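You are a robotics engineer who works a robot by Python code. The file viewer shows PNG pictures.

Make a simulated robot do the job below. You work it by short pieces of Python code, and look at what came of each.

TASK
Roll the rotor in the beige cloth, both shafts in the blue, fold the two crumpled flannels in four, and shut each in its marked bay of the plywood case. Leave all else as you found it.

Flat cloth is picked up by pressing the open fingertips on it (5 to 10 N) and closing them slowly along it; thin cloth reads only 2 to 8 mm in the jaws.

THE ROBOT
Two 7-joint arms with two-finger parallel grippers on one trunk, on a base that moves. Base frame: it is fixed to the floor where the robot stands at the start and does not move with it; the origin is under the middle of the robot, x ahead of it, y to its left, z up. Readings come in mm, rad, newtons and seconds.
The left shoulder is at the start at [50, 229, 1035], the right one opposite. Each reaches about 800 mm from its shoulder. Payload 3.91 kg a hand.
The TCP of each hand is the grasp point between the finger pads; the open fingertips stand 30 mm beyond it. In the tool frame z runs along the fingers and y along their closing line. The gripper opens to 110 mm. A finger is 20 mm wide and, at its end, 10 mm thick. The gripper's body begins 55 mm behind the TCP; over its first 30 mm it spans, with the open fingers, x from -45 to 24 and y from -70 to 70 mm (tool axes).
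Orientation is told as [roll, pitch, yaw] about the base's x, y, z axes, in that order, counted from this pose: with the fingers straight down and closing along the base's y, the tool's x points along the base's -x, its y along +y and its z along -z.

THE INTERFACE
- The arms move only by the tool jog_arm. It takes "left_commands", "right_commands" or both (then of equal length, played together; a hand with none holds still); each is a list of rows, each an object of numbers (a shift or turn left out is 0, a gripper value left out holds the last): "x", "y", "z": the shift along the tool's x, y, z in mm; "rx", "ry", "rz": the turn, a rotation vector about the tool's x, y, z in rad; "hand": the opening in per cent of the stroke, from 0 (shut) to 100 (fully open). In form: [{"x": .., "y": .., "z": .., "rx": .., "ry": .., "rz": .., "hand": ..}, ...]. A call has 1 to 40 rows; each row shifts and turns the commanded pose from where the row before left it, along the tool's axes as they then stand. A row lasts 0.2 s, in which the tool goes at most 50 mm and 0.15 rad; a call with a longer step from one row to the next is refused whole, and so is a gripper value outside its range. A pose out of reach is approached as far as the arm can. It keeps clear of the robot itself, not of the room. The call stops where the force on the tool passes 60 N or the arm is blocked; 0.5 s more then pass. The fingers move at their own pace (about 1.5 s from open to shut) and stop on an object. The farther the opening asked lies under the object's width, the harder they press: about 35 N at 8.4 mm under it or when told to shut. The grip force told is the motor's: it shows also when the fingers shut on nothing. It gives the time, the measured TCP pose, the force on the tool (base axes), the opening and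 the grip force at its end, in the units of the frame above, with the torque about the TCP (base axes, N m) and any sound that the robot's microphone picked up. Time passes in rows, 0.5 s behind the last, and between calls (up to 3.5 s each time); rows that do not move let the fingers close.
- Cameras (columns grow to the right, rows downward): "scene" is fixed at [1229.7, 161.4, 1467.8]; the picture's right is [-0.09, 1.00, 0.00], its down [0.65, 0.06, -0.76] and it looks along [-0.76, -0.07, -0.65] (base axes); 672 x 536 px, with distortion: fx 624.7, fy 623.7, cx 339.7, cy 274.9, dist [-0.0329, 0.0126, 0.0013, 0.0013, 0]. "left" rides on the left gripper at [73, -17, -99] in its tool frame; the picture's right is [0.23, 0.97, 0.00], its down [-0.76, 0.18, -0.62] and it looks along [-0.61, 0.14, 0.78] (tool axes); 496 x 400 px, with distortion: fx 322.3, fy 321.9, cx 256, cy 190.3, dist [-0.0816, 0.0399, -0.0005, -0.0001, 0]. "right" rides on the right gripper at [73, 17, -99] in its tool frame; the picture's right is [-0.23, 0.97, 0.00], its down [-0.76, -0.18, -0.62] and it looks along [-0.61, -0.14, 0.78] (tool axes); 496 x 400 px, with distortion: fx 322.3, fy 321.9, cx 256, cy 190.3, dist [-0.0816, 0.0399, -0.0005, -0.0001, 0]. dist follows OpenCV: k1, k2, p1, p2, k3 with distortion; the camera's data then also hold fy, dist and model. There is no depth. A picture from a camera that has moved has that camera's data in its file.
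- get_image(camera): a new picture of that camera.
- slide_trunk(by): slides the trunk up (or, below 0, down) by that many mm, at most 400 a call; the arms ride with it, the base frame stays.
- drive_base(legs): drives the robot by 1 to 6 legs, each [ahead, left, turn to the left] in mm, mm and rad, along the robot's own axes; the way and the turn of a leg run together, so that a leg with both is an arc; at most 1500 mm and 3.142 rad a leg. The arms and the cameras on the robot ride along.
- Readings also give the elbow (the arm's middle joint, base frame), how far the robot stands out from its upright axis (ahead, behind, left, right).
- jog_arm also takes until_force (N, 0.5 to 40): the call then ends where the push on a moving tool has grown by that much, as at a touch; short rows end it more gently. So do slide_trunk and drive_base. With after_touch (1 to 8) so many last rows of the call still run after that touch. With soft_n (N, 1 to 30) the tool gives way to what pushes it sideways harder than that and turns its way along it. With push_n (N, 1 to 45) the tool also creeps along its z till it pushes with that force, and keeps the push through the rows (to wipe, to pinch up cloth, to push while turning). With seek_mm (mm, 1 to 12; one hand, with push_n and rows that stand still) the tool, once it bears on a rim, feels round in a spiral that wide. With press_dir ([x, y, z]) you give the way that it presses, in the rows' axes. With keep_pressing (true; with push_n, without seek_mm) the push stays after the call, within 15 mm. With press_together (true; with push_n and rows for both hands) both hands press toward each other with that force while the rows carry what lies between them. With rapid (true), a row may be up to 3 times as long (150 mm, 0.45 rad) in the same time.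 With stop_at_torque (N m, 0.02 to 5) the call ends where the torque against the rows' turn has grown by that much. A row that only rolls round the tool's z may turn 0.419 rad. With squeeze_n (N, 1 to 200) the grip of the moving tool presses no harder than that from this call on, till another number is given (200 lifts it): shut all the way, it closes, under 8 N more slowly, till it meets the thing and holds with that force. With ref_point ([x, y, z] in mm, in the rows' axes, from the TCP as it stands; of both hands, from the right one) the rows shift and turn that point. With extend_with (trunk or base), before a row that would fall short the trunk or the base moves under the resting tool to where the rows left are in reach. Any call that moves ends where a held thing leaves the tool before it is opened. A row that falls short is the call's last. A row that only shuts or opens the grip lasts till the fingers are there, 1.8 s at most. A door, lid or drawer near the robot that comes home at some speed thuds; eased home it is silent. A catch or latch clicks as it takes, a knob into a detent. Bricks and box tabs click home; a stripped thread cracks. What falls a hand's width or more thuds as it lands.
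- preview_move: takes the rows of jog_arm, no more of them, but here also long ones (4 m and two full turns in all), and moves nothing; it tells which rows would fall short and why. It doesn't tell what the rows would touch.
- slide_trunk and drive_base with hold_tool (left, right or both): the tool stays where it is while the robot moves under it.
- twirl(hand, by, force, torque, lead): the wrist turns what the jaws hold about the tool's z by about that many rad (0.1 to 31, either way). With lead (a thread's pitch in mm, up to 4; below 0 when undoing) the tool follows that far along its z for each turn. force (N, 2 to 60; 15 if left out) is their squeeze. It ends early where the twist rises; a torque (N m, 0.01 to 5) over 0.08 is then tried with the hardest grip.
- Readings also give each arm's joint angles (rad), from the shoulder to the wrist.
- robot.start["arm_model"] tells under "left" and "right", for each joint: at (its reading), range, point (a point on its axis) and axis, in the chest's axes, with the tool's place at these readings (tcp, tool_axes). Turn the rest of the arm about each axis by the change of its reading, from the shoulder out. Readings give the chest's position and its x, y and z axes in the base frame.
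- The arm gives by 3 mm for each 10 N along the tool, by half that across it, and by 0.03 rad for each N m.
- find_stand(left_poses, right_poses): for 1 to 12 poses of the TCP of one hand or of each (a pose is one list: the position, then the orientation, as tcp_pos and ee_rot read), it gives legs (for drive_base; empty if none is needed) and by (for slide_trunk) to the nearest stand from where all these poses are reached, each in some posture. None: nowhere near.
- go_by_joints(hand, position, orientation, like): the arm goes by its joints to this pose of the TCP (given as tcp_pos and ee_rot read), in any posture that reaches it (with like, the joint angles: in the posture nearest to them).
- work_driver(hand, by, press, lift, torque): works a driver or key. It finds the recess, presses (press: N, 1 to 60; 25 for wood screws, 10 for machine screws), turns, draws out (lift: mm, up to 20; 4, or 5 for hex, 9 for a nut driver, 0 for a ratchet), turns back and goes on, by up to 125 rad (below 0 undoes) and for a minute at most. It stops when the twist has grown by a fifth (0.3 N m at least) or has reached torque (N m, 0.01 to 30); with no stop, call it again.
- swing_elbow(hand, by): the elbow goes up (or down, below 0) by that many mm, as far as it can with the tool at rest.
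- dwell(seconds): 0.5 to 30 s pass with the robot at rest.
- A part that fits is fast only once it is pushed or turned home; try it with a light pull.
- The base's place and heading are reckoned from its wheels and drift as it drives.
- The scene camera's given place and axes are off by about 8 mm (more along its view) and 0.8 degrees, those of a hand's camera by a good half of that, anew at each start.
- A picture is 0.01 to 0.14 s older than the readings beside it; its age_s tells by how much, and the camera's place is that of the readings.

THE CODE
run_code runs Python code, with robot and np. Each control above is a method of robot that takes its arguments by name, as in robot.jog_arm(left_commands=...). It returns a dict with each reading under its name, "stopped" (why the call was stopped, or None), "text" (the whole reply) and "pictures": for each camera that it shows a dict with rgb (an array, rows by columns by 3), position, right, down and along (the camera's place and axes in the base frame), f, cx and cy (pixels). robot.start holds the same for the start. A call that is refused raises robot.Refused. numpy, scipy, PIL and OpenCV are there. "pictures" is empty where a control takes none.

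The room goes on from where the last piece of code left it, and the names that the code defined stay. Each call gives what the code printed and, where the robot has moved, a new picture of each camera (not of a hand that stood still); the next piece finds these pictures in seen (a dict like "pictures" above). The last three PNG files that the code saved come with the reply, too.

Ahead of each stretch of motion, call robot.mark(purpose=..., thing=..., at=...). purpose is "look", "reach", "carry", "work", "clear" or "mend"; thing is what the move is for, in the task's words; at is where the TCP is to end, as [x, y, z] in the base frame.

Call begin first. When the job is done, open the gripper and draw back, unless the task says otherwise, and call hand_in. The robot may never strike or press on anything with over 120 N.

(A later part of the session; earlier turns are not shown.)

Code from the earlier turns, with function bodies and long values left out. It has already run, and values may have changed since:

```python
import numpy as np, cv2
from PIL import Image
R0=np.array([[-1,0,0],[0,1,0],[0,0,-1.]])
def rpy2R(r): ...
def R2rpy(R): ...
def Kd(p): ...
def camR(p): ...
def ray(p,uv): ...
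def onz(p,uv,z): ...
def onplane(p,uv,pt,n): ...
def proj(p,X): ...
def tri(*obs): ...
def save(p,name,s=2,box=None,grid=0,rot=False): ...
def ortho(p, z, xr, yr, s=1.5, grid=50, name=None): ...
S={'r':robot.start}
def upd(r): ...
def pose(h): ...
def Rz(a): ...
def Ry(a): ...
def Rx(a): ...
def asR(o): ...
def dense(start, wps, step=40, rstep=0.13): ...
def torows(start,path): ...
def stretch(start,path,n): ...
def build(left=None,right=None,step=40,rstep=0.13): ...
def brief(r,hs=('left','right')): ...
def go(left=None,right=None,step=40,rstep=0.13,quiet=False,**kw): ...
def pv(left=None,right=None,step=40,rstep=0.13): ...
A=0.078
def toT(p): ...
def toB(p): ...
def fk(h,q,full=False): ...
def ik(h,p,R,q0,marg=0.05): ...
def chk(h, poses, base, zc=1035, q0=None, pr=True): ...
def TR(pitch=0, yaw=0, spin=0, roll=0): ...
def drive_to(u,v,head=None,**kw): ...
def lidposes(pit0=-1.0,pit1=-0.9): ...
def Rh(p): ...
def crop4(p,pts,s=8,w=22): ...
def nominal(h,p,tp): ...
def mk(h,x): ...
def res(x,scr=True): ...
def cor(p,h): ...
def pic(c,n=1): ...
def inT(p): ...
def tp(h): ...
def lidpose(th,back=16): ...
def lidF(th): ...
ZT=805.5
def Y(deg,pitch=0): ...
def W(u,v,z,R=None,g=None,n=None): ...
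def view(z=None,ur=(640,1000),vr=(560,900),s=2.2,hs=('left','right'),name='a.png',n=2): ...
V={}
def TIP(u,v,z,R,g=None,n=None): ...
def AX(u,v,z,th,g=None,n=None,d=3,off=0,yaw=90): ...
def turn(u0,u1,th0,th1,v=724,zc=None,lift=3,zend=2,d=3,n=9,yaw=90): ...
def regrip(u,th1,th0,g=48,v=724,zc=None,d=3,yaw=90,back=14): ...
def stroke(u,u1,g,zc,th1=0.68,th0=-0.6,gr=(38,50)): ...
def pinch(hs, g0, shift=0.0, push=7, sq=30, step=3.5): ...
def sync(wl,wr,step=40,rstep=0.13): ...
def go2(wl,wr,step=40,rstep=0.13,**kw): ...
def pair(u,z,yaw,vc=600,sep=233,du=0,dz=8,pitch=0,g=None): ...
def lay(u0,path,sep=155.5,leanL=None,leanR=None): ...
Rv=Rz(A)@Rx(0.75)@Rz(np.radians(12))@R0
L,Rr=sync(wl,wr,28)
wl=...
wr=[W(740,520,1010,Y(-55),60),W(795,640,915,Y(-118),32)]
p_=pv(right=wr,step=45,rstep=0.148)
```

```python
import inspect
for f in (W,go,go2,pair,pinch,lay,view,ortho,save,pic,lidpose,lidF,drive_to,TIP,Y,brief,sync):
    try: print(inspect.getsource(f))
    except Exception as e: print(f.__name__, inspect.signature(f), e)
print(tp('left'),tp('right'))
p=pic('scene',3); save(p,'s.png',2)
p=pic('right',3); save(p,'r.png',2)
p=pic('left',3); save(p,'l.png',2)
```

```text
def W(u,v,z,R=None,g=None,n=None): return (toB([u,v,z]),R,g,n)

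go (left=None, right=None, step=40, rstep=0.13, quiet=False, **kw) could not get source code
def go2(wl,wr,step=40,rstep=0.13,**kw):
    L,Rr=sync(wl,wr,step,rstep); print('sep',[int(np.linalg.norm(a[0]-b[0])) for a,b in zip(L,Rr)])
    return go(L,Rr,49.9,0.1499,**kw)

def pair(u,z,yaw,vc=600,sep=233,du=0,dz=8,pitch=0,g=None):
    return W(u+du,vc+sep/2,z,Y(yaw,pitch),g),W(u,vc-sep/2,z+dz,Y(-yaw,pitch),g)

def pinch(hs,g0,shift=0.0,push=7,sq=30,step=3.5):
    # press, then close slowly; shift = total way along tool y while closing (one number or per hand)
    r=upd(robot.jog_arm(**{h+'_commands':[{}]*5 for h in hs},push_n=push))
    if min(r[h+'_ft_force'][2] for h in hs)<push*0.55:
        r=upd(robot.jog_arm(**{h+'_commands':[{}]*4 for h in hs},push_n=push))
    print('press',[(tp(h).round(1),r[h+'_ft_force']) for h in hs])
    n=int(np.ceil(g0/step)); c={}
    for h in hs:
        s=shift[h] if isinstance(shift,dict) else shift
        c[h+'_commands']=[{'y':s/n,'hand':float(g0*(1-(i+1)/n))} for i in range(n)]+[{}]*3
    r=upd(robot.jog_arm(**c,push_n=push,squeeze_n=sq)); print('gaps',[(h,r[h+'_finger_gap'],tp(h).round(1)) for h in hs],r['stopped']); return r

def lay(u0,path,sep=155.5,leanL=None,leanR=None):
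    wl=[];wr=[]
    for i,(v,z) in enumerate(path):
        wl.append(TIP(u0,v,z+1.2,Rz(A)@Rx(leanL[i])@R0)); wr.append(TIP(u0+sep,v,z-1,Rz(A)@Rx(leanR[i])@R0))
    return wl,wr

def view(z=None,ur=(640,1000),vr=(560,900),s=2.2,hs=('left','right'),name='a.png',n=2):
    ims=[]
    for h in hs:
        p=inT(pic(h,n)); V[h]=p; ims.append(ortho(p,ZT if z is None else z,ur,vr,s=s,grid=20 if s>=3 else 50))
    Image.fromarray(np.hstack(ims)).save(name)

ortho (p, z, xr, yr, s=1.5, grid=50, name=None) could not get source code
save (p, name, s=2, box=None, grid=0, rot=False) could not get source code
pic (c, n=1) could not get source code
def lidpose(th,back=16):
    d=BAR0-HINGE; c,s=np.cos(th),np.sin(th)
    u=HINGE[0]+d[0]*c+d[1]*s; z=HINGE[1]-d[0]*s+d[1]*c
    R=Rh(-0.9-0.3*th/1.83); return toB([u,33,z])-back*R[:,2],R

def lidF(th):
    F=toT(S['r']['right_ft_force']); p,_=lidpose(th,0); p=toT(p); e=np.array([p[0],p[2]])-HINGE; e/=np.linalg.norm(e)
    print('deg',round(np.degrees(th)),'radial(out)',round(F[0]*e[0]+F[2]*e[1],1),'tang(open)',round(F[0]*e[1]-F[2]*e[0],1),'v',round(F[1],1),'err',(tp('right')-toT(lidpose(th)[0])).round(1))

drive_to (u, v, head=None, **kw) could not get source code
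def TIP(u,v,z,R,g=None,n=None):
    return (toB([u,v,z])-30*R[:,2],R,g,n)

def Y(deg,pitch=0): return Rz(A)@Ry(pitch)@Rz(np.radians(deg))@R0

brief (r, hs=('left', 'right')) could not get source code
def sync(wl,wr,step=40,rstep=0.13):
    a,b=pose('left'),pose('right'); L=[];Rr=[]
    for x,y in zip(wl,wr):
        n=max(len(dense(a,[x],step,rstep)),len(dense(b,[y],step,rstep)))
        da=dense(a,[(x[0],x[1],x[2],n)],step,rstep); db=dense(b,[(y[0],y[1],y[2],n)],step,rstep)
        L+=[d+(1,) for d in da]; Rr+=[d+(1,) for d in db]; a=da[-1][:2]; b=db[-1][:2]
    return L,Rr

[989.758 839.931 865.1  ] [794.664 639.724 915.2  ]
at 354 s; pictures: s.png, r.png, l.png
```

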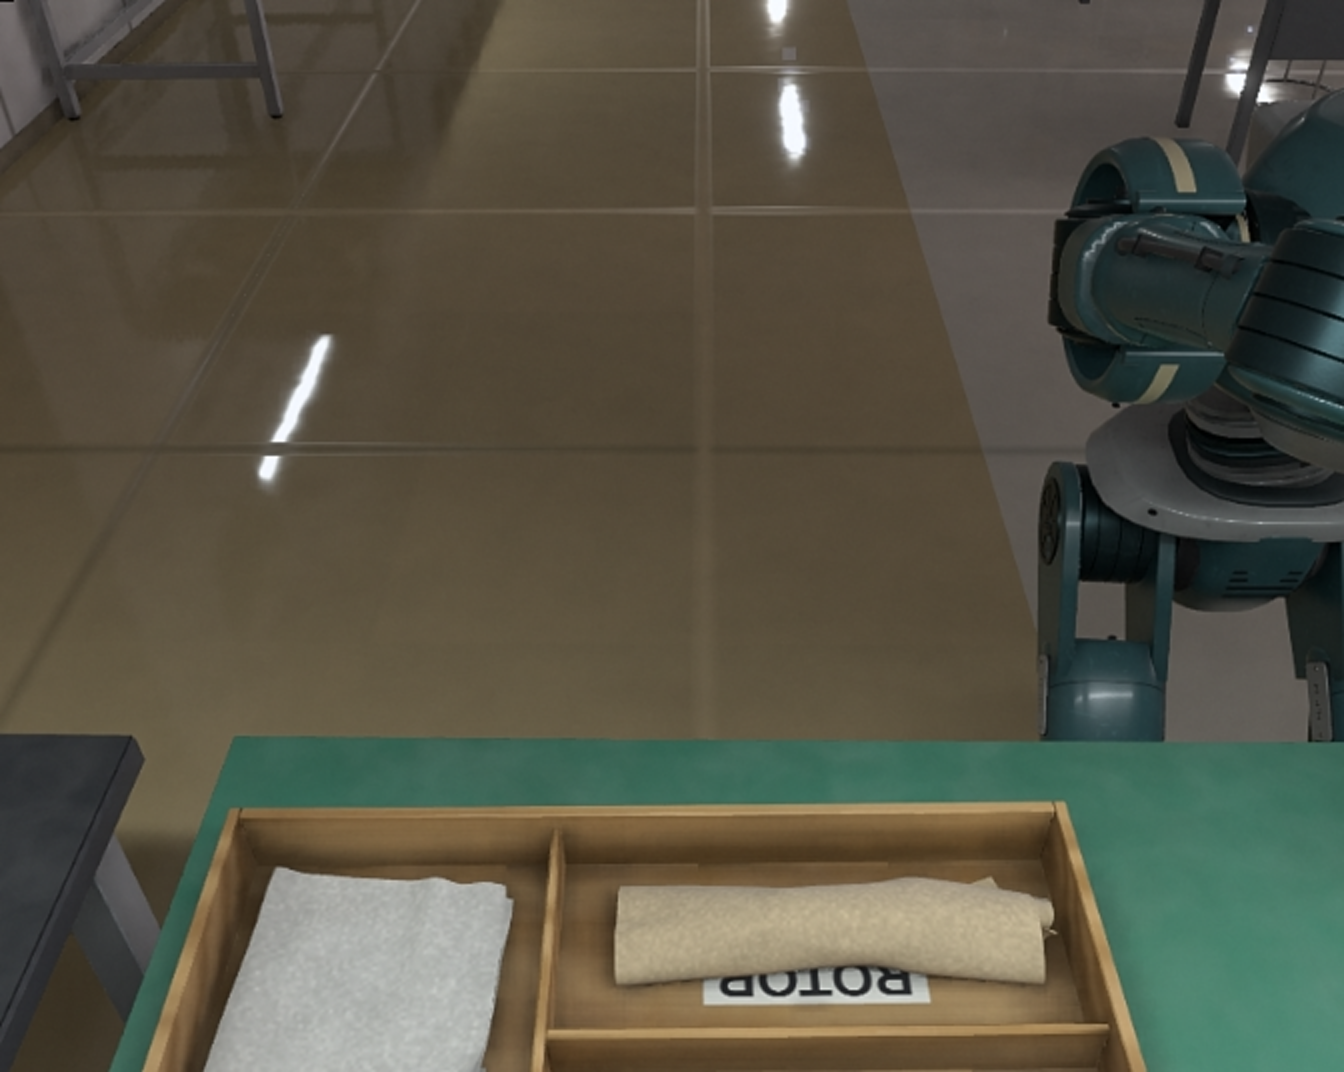

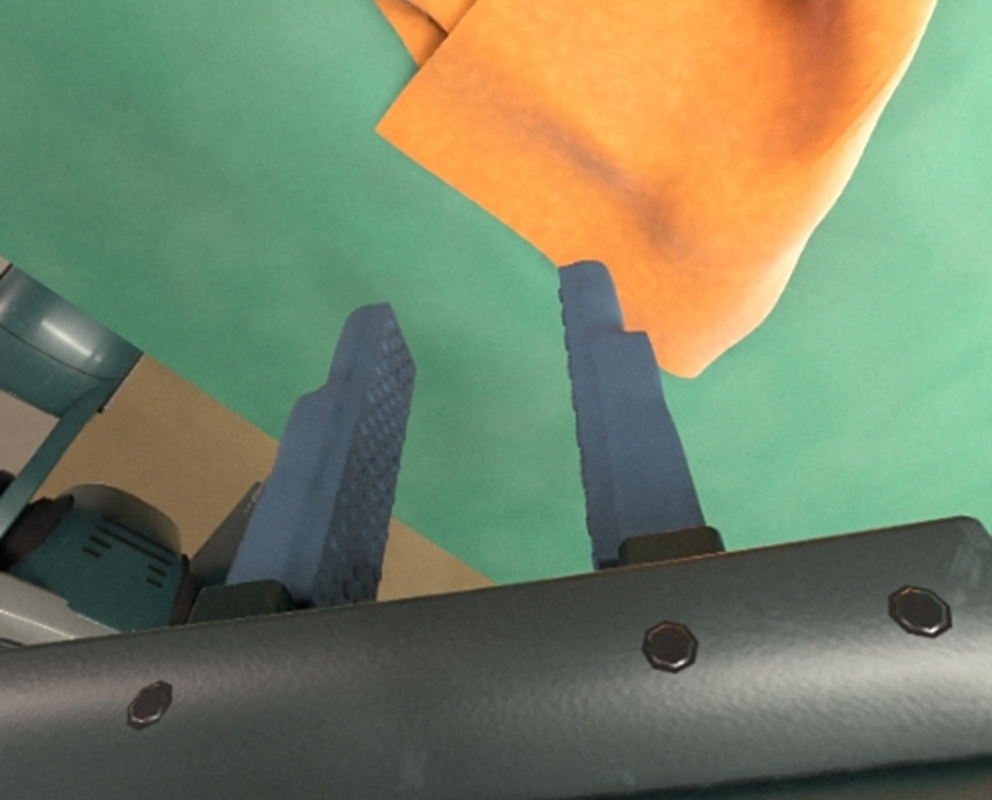

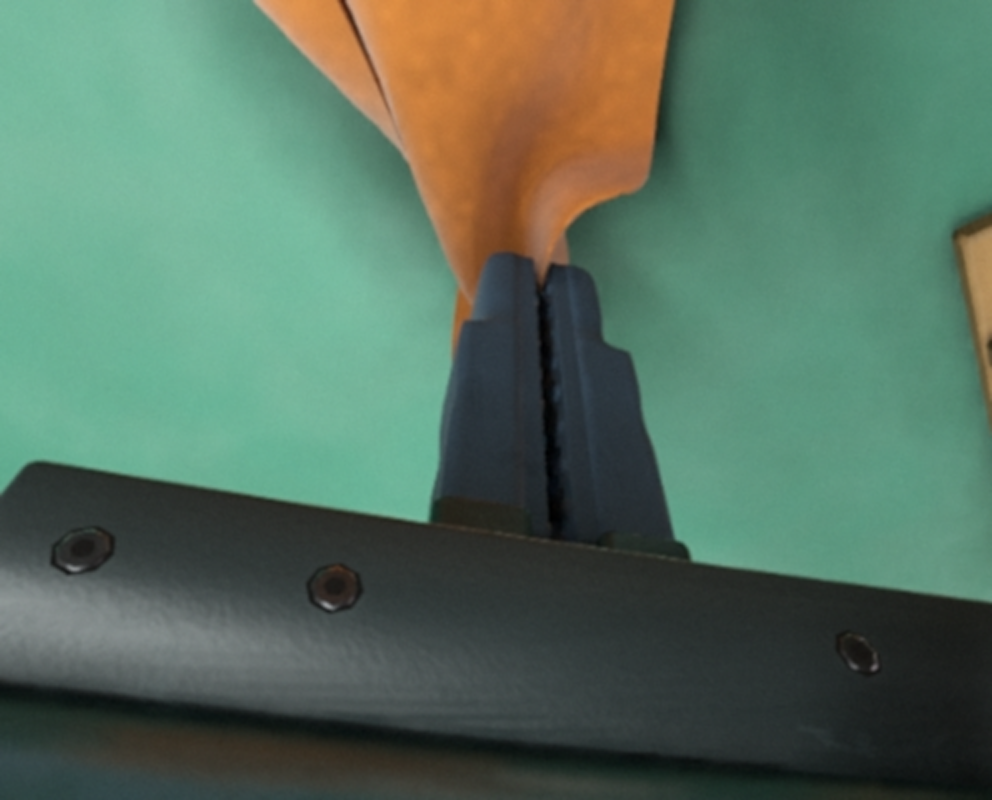

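```python
view(ZT+4,(720,1020),(500,900),s=2.4,name='a.png',n=2)
view(ZT+4,(750,900),(590,740),s=6,hs=('right',),name='b.png',n=3)
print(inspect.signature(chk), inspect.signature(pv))
print(S['r']['left_joints'] if 'left_joints' in S['r'] else S['r'].keys())
```

```text
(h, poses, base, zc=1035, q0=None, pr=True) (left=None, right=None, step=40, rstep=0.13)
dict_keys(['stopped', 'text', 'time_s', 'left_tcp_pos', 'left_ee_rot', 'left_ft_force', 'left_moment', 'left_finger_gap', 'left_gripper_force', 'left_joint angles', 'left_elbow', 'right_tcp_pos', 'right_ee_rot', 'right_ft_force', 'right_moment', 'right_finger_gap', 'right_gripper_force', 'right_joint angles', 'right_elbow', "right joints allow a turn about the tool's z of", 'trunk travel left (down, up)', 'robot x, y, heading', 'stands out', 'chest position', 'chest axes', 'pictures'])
at 354 s; pictures: a.png, b.png
```

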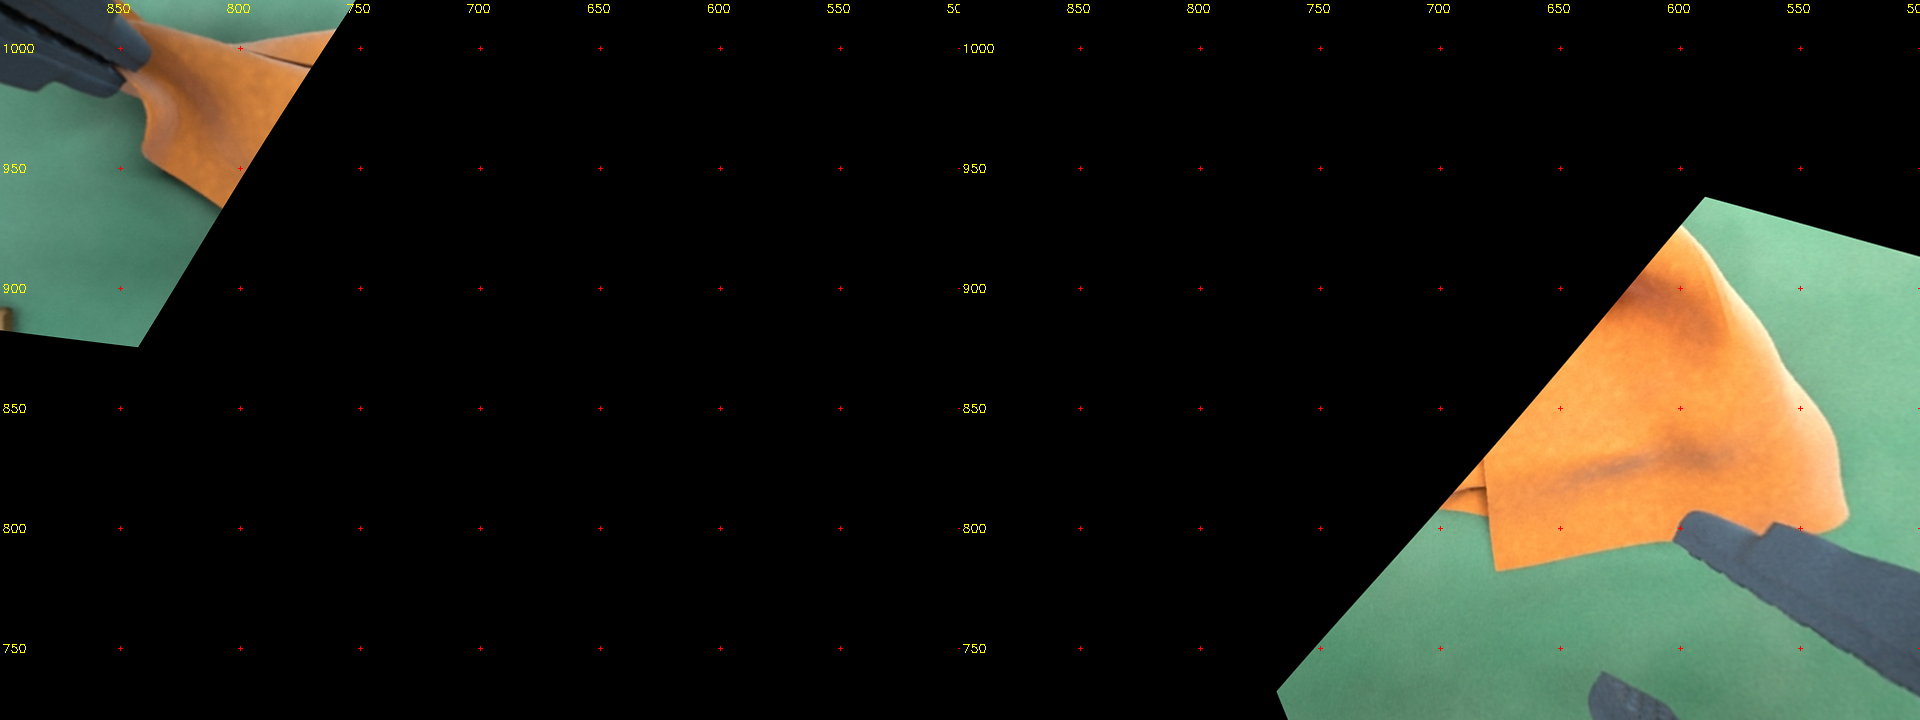

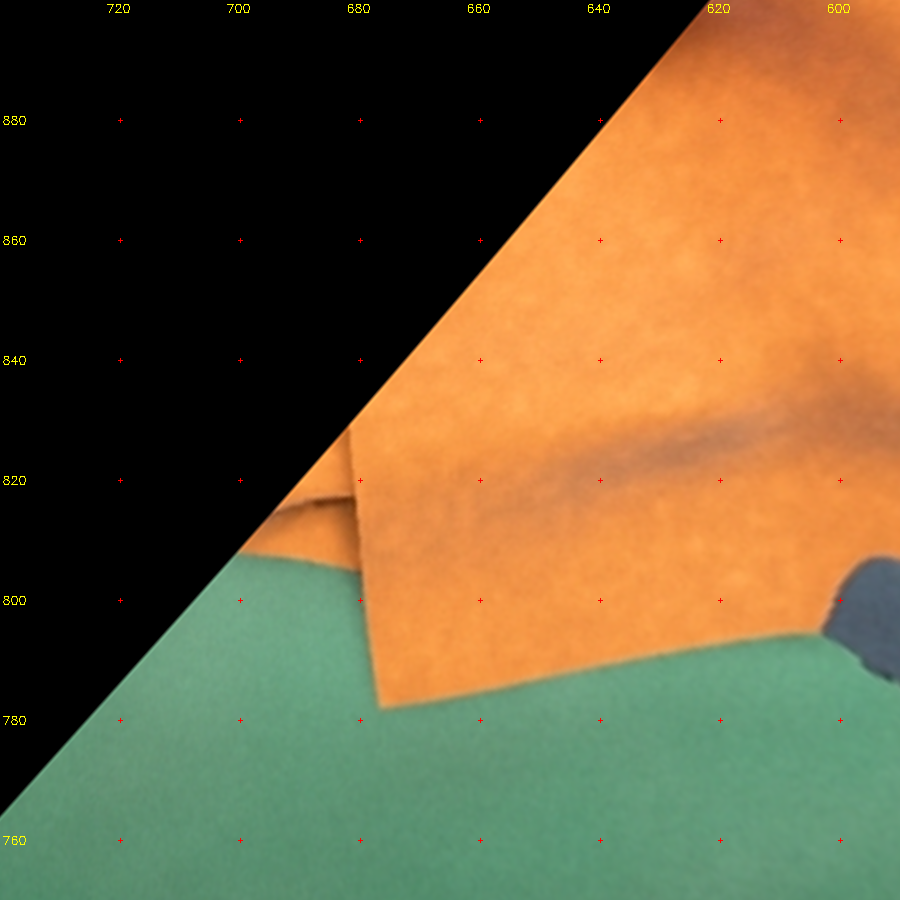

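```python
p=inT(pic('right',12))
im=ortho(p,ZT+3,(760,930),(510,720),s=5,grid=20)
im=np.asarray(im).astype(float)
g=im[...,1]
import cv2
gs=cv2.GaussianBlur(g,(0,0),4)
m=(im[...,0]>im[...,1]+30)
lo,hi=np.percentile(gs[m],[3,90])
e=np.clip((gs-lo)/(hi-lo),0,1)*255
e=cv2.applyColorMap(e.astype(np.uint8),cv2.COLORMAP_JET)[...,::-1].copy()
e[~m]=im[~m]
Image.fromarray(e).save('a.png')
import glob,os; print(sorted(glob.glob('*.png'),key=os.path.getmtime)[-12:])
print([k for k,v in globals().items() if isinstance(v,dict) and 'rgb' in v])
```

```text
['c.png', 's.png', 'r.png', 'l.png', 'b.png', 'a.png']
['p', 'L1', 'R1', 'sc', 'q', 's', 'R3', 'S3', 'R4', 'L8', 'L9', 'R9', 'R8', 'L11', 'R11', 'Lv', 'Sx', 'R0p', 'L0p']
at 354 s; pictures: a.png
```

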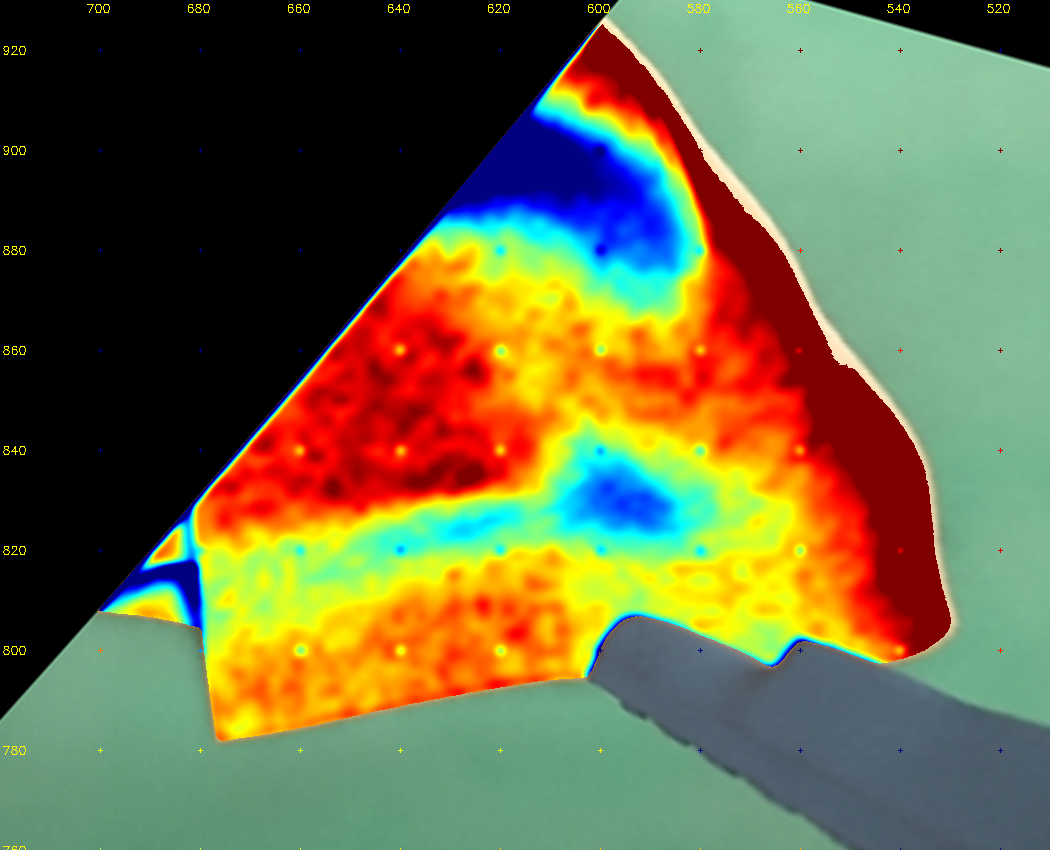

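```python
def OF(u,v,z,yaw,tilt,g=None,n=None,off=-22.5):
    R=Y(yaw)@Rx(tilt)
    return (toB([u,v,z])-R@np.array([0,off,30.]),R,g,n)
robot.mark(purpose='reach',thing='orange flannel corner',at=list(map(float,OF(790.4,670.2,808,-127,-0.25)[0])))
r=go(right=[OF(789,669,830,-126,-0.22,32),OF(790.4,670.2,808.5,-127,-0.25,32)],step=25)
robot.mark(purpose='work',thing='orange flannel corner',at=list(map(float,OF(758,673,805,-127,0)[0])))
R=pose('right')[1]; d=R.T@(toB([-32,3,0]))
rows=[{}]*6+[{'x':d[0]/5,'y':d[1]/5,'z':d[2]/5}]*5
r=upd(robot.jog_arm(right_commands=rows,push_n=3)); brief(r,('right',))
view(ZT+3,(720,900),(570,750),s=5,hs=('right',),name='b.png',n=3)
```

```text
t 355.0 stopped: None base [352.0, 611.8, 0.087] chest [349.6, 611.3, 1061.1]
  right [747.7, 722.2, 842.9] [0.248, -0.002, -2.134] F [0.2, -0.5, 0.0] M [0.09, 0.04, 0.02] gap 36.4 0.0 elb [695.0, 482.0, 1168.0] q [1.963, -0.175, -2.072, 1.553, -1.333, 1.201, 0.675]
  >> right joints allow a turn about the tool's z of: [2.443, -3.665]
t 357.9 stopped: None base [352.0, 611.8, 0.087] chest [349.4, 611.2, 1061.1]
  right [718.2, 722.9, 839.7] [0.244, 0.0, -2.144] F [1.9, -0.2, 7.4] M [0.09, 0.11, -0.02] gap 35.4 0.0 elb [691.2, 486.9, 1172.0] q [1.981, -0.19, -2.056, 1.635, -1.34, 1.19, 0.777]
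  >> right joints allow a turn about the tool's z of: [2.269, -3.665]
at 358 s; pictures: scene, right, b.png
```

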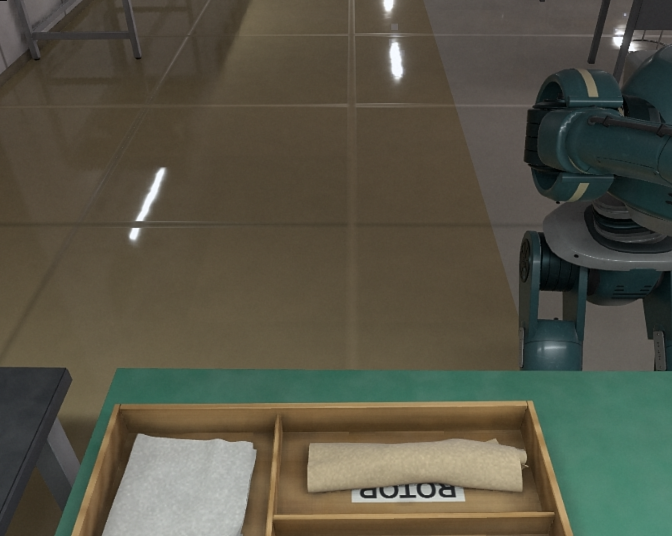

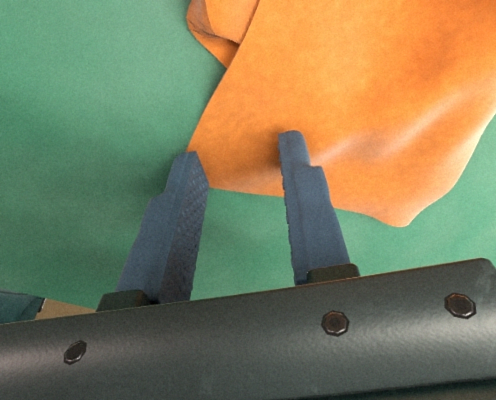

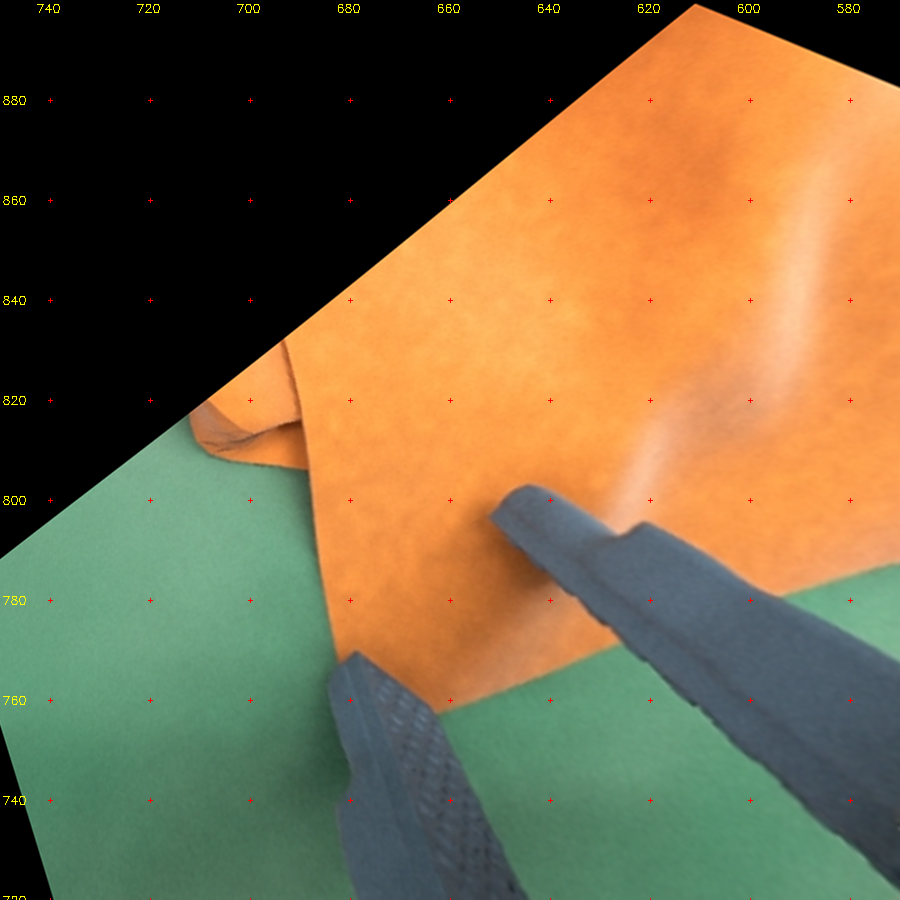

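```python
print(S['r']['time_s'],tp('right'),tp('left'))
P,R=pose('right'); of=toT(P+R@np.array([0,-22.5,30.])); print('outer tip',of)
robot.mark(purpose='reach',thing='orange flannel corner',at=list(map(float,OF(of[0],of[1],805,-127,0)[0])))
r=go(right=[OF(of[0],of[1],805,-127,0,32,3)],quiet=True)
print(tp('right'),r['right_ft_force'])
r=pinch(('right',),32,0,push=8)
save(pic('right',2),'r.png',2)
```

```text
357.9 [772.345 664.739 839.7  ] [989.55  839.847 865.1  ]
outer tip [760.744 673.58  805.153]
[777.976 659.785 834.4  ] [-0.4, -0.1, 6.0]
press [(array([777.3, 659.7, 834.4]), [-0.5, 0.6, 7.7])]
gaps [('right', 0.0, array([778.5, 659.6, 834.6]))] None
at 365 s; pictures: scene, right, r.png
```

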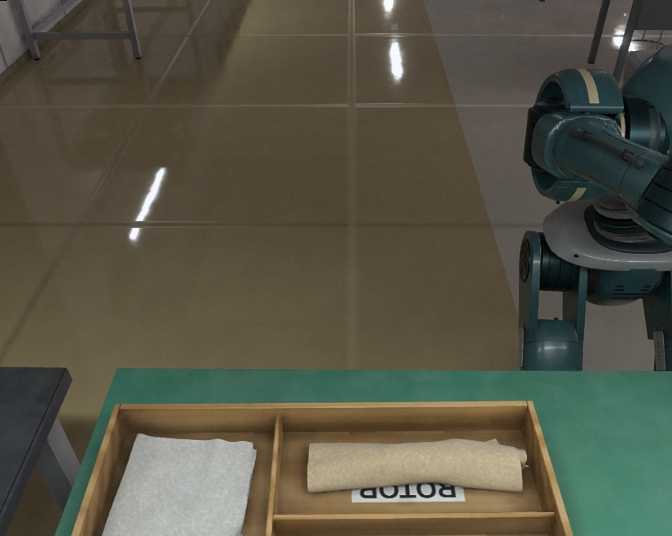

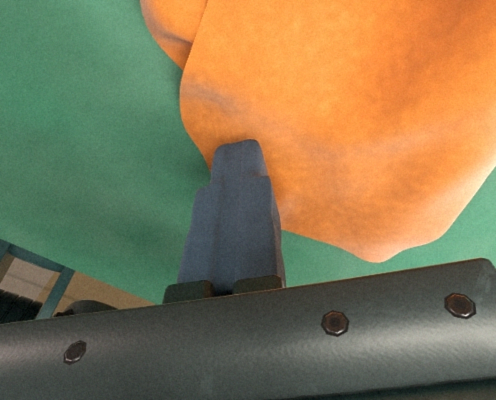

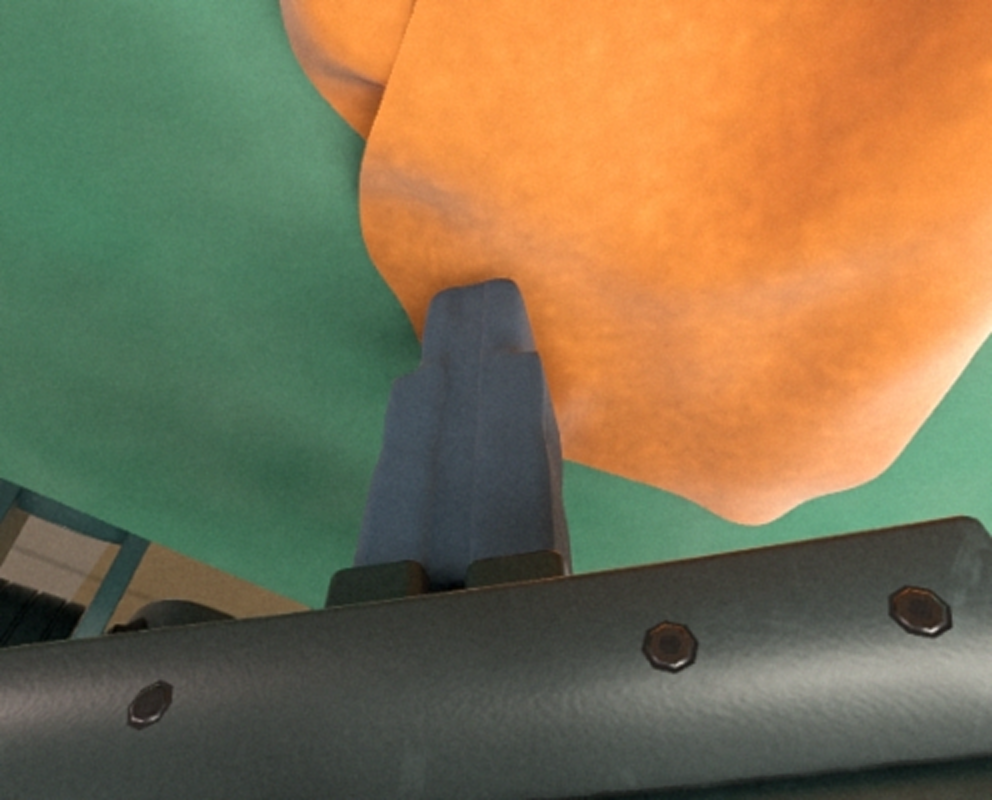

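```python
robot.mark(purpose='mend',thing='orange flannel corner',at=list(map(float,toB([775,660,862]))))
R=pose('right')[1]; d=R.T@(toB([-24,12,0]))
r=upd(robot.jog_arm(right_commands=[{'x':d[0]/4,'y':d[1]/4,'z':d[2]/4}]*4,push_n=5)); t=tp('right'); print(t)
r=go(right=[W(t[0],t[1],848,Y(-127),0,1),W(770,655,868,Y(-125),38,4)],quiet=True); print(tp('right'),r['right_finger_gap'])
view(ZT+2,(720,900),(570,750),s=5,hs=('right',),name='b.png',n=3)
```

```text
[754.176 670.974 834.8  ]
[769.005 655.371 865.9  ] 41.5
at 368 s; pictures: scene, right, b.png
```

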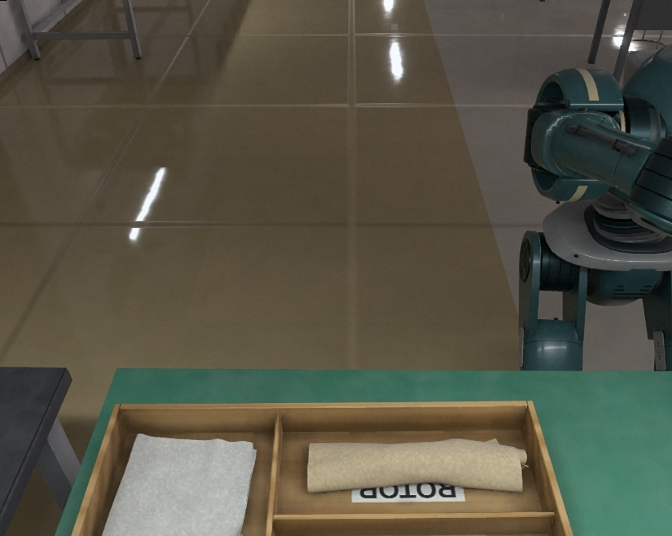

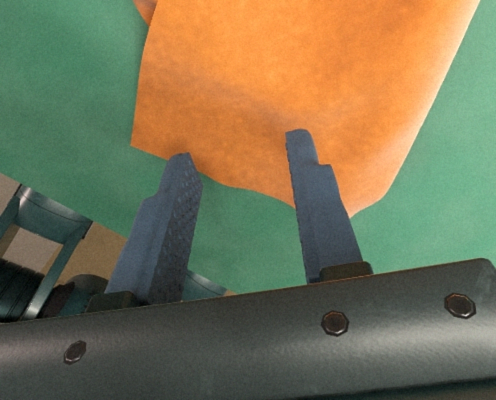

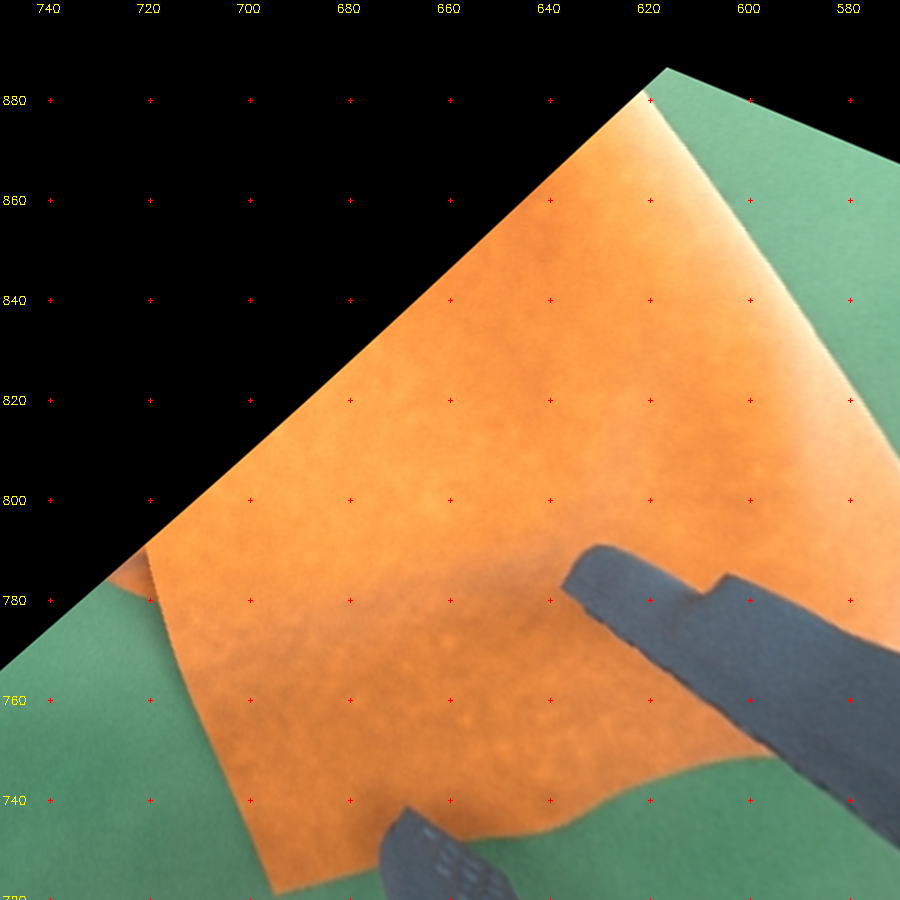

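```python
def cop(h,F0,M0):
    r=S['r']; F=np.array(r[h+'_ft_force'])-F0; M=np.array(r[h+'_moment'])-M0; R=pose(h)[1]
    f=R.T@F; m=R.T@M*1000
    return (m[0]+30*f[1])/f[2], f.round(1), m.round(0)
robot.mark(purpose='reach',thing='orange flannel corner',at=list(map(float,toB([749,671,835]))))
r=go(right=[W(750,670,856,Y(-130),34,2),W(749,671,841,Y(-131),34,2)],quiet=True)
F0=np.array(r['right_ft_force']);M0=np.array(r['right_moment']); print(tp('right'),F0,M0,r['right_ee_rot'],r['right_finger_gap'])
r=upd(robot.jog_arm(right_commands=[{}]*6,push_n=8)); print(tp('right'),r['right_ee_rot'],cop('right',F0,M0))
view(ZT+2,(700,820),(600,740),s=6,hs=('right',),name='b.png',n=3)
```

```text
[749.981 671.202 840.6  ] [0.4 0.  0.5] [0.01 0.07 0.01] [0.0, -0.004, -2.208] 37.4
[749.942 670.703 834.3  ] [0.005, -0.002, -2.21] (np.float64(16.239534394255603), array([-0.7, -0.1, -5.8]), array([-92.,  -6.,  10.]))
at 371 s; pictures: scene, right, b.png
```

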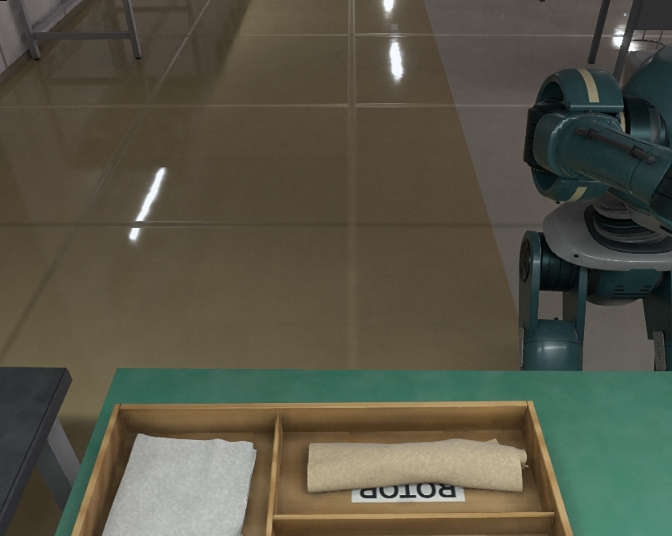

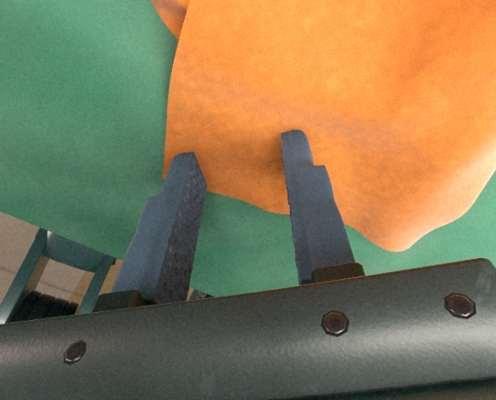

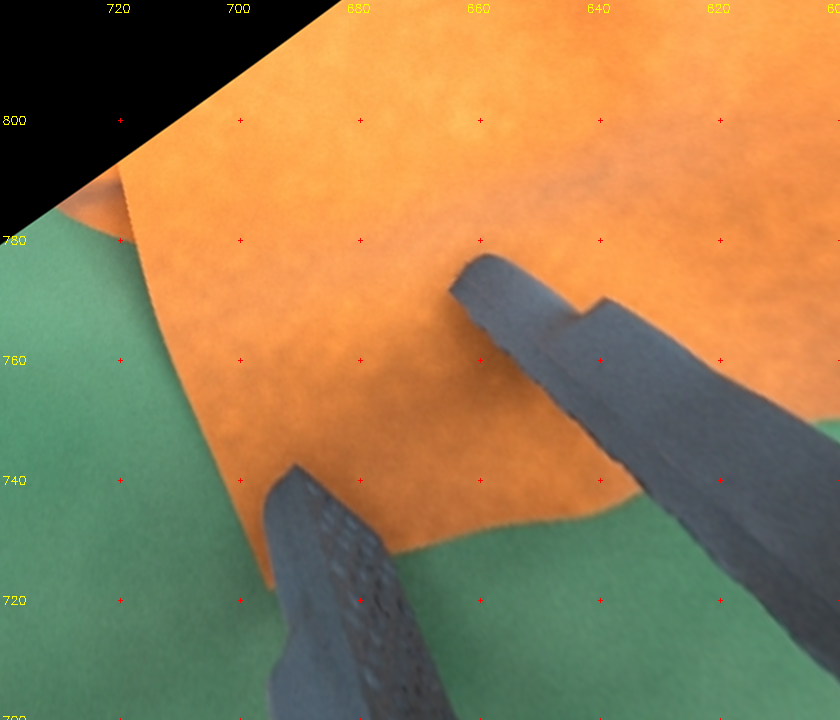

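```python
r=upd(robot.jog_arm(right_commands=[{'rx':-0.018},{},{},{}],push_n=8,ref_point=[0,0,30])); c=cop('right',F0,M0); print(tp('right'),r['right_ee_rot'],c)
if abs(c[0])>8:
    r=upd(robot.jog_arm(right_commands=[{'rx':float(-0.012*np.sign(c[0]))},{},{},{}],push_n=8,ref_point=[0,0,30])); c=cop('right',F0,M0); print(tp('right'),r['right_ee_rot'],c)
if abs(c[0])<=10:
    n=10
    r=upd(robot.jog_arm(right_commands=[{'hand':float(34*(1-(i+1)/n))} for i in range(n)]+[{}]*3,push_n=8,squeeze_n=30)); print('gap',r['right_finger_gap'],tp('right'))
save(pic('right',2),'r.png',2)
```

```text
[749.666 671.026 834.2  ] [0.016, -0.002, -2.209] (np.float64(-9.657554033300372), array([-1. ,  0.6, -7.3]), array([ 52., -14., -10.]))
[749.743 670.719 834.2  ] [0.007, 0.0, -2.211] (np.float64(14.035690065723768), array([-0.3,  0.6, -6.9]), array([-116.,   62.,    0.]))
at 373 s; pictures: scene, r.png
```

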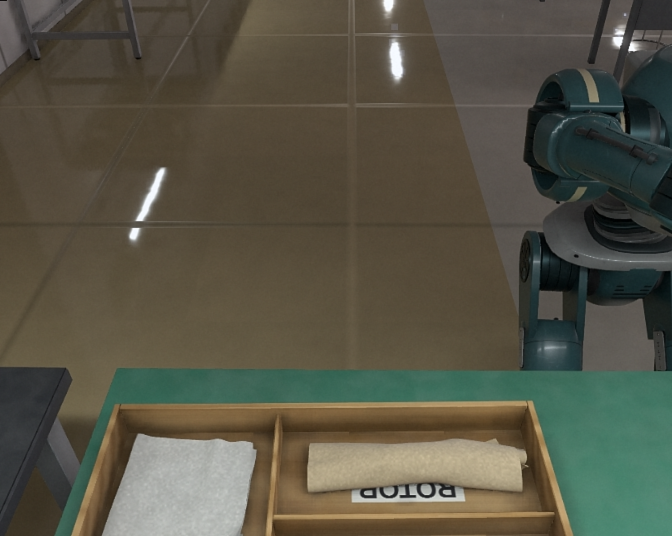

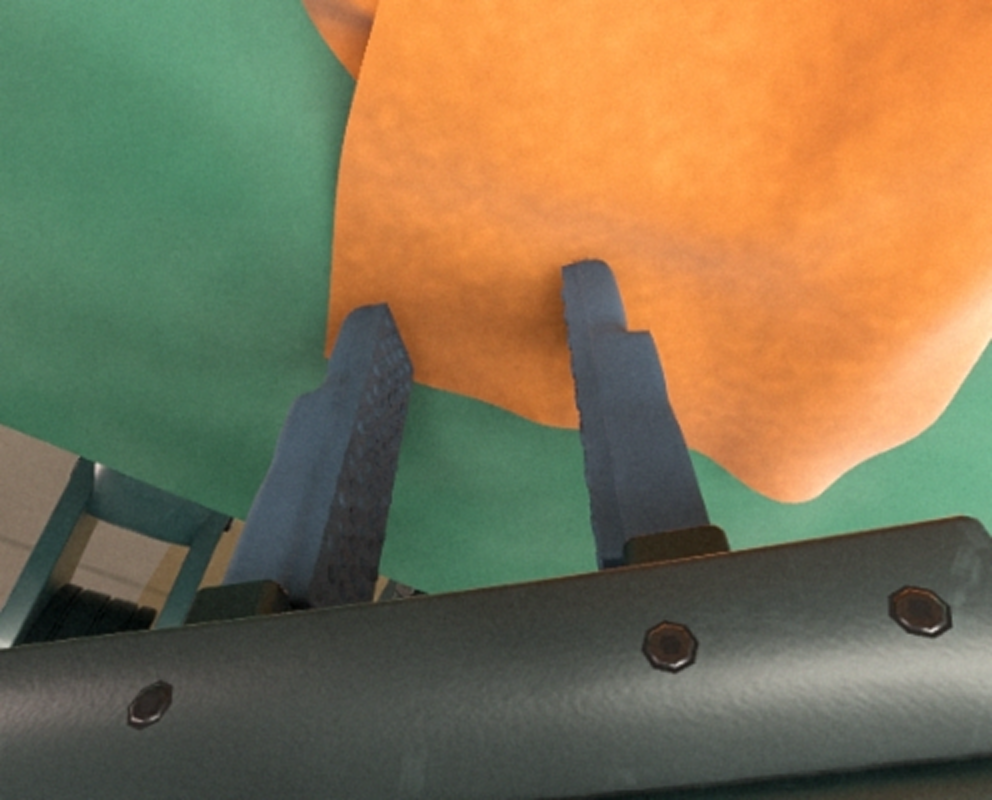

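```python
n=10
r=upd(robot.jog_arm(right_commands=[{'rx':-0.008},{}]+[{'hand':float(34*(1-(i+1)/n))} for i in range(n)]+[{}]*3,push_n=8.5,squeeze_n=30,ref_point=[0,0,30])); print('gap',r['right_finger_gap'],tp('right'),r['right_ee_rot'])
save(pic('right',2),'r.png',2)
```

```text
gap 0.0 [750.157 670.887 834.4  ] [0.016, 0.002, -2.206]
at 378 s; pictures: scene, right, r.png
```

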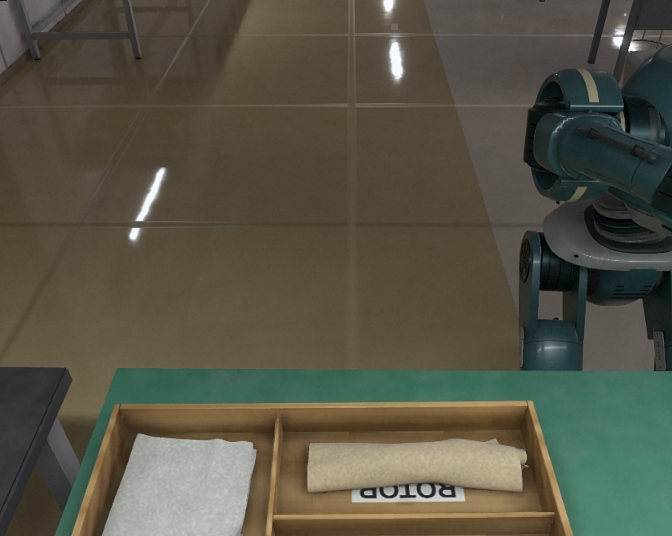

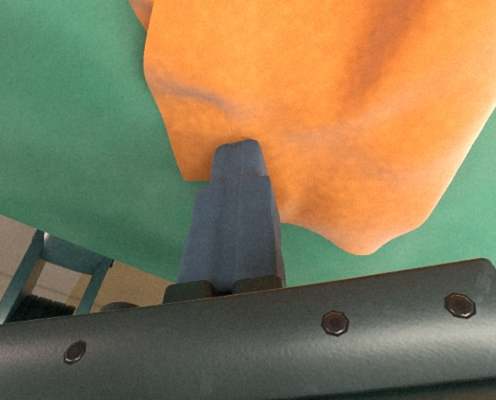

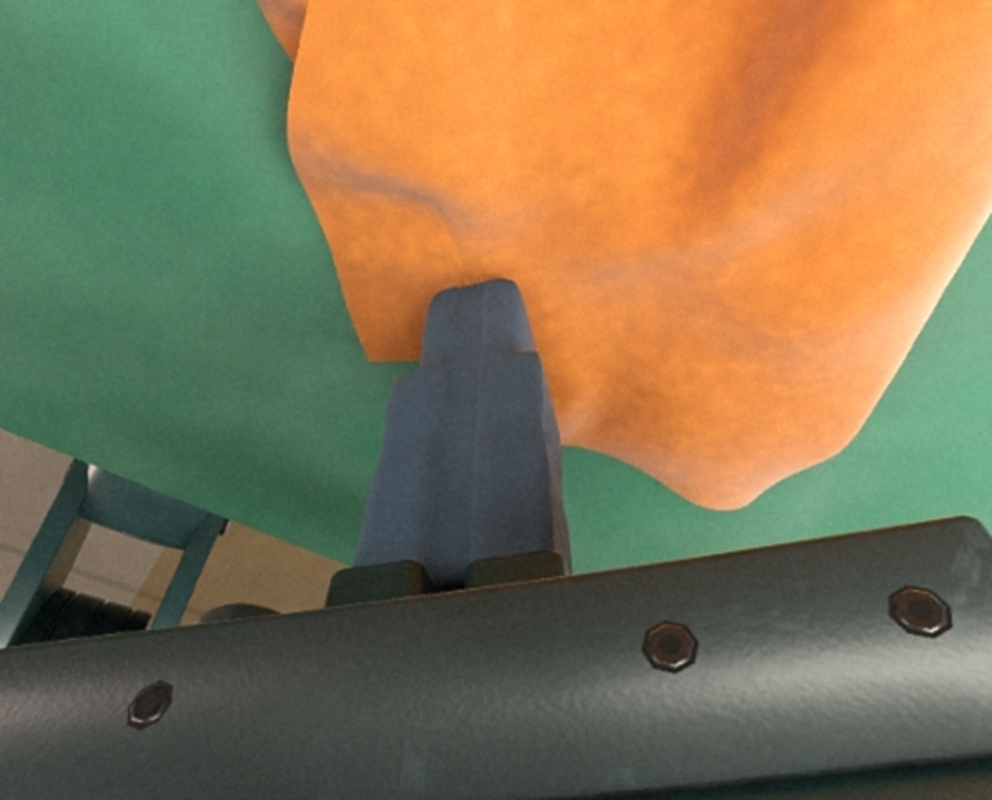

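```python
robot.mark(purpose='mend',thing='orange flannel corner',at=list(map(float,toB([752,650,872]))))
t=tp('right')
r=go(right=[W(t[0],t[1],850,Y(-131),0,1),W(752,650,874,Y(-158),52,5)],quiet=True); print(tp('right'),r['right_finger_gap'],r['right_joint angles'])
view(ZT+2,(700,860),(560,740),s=5,hs=('right',),name='b.png',n=3)
save(pic('right',2),'r.png',2)
```

```text
[751.283 650.638 870.9  ] 57.5 [1.997, -0.007, -1.979, 1.735, -1.171, 1.127, 1.187]
at 380 s; pictures: scene, right, b.png, r.png
```

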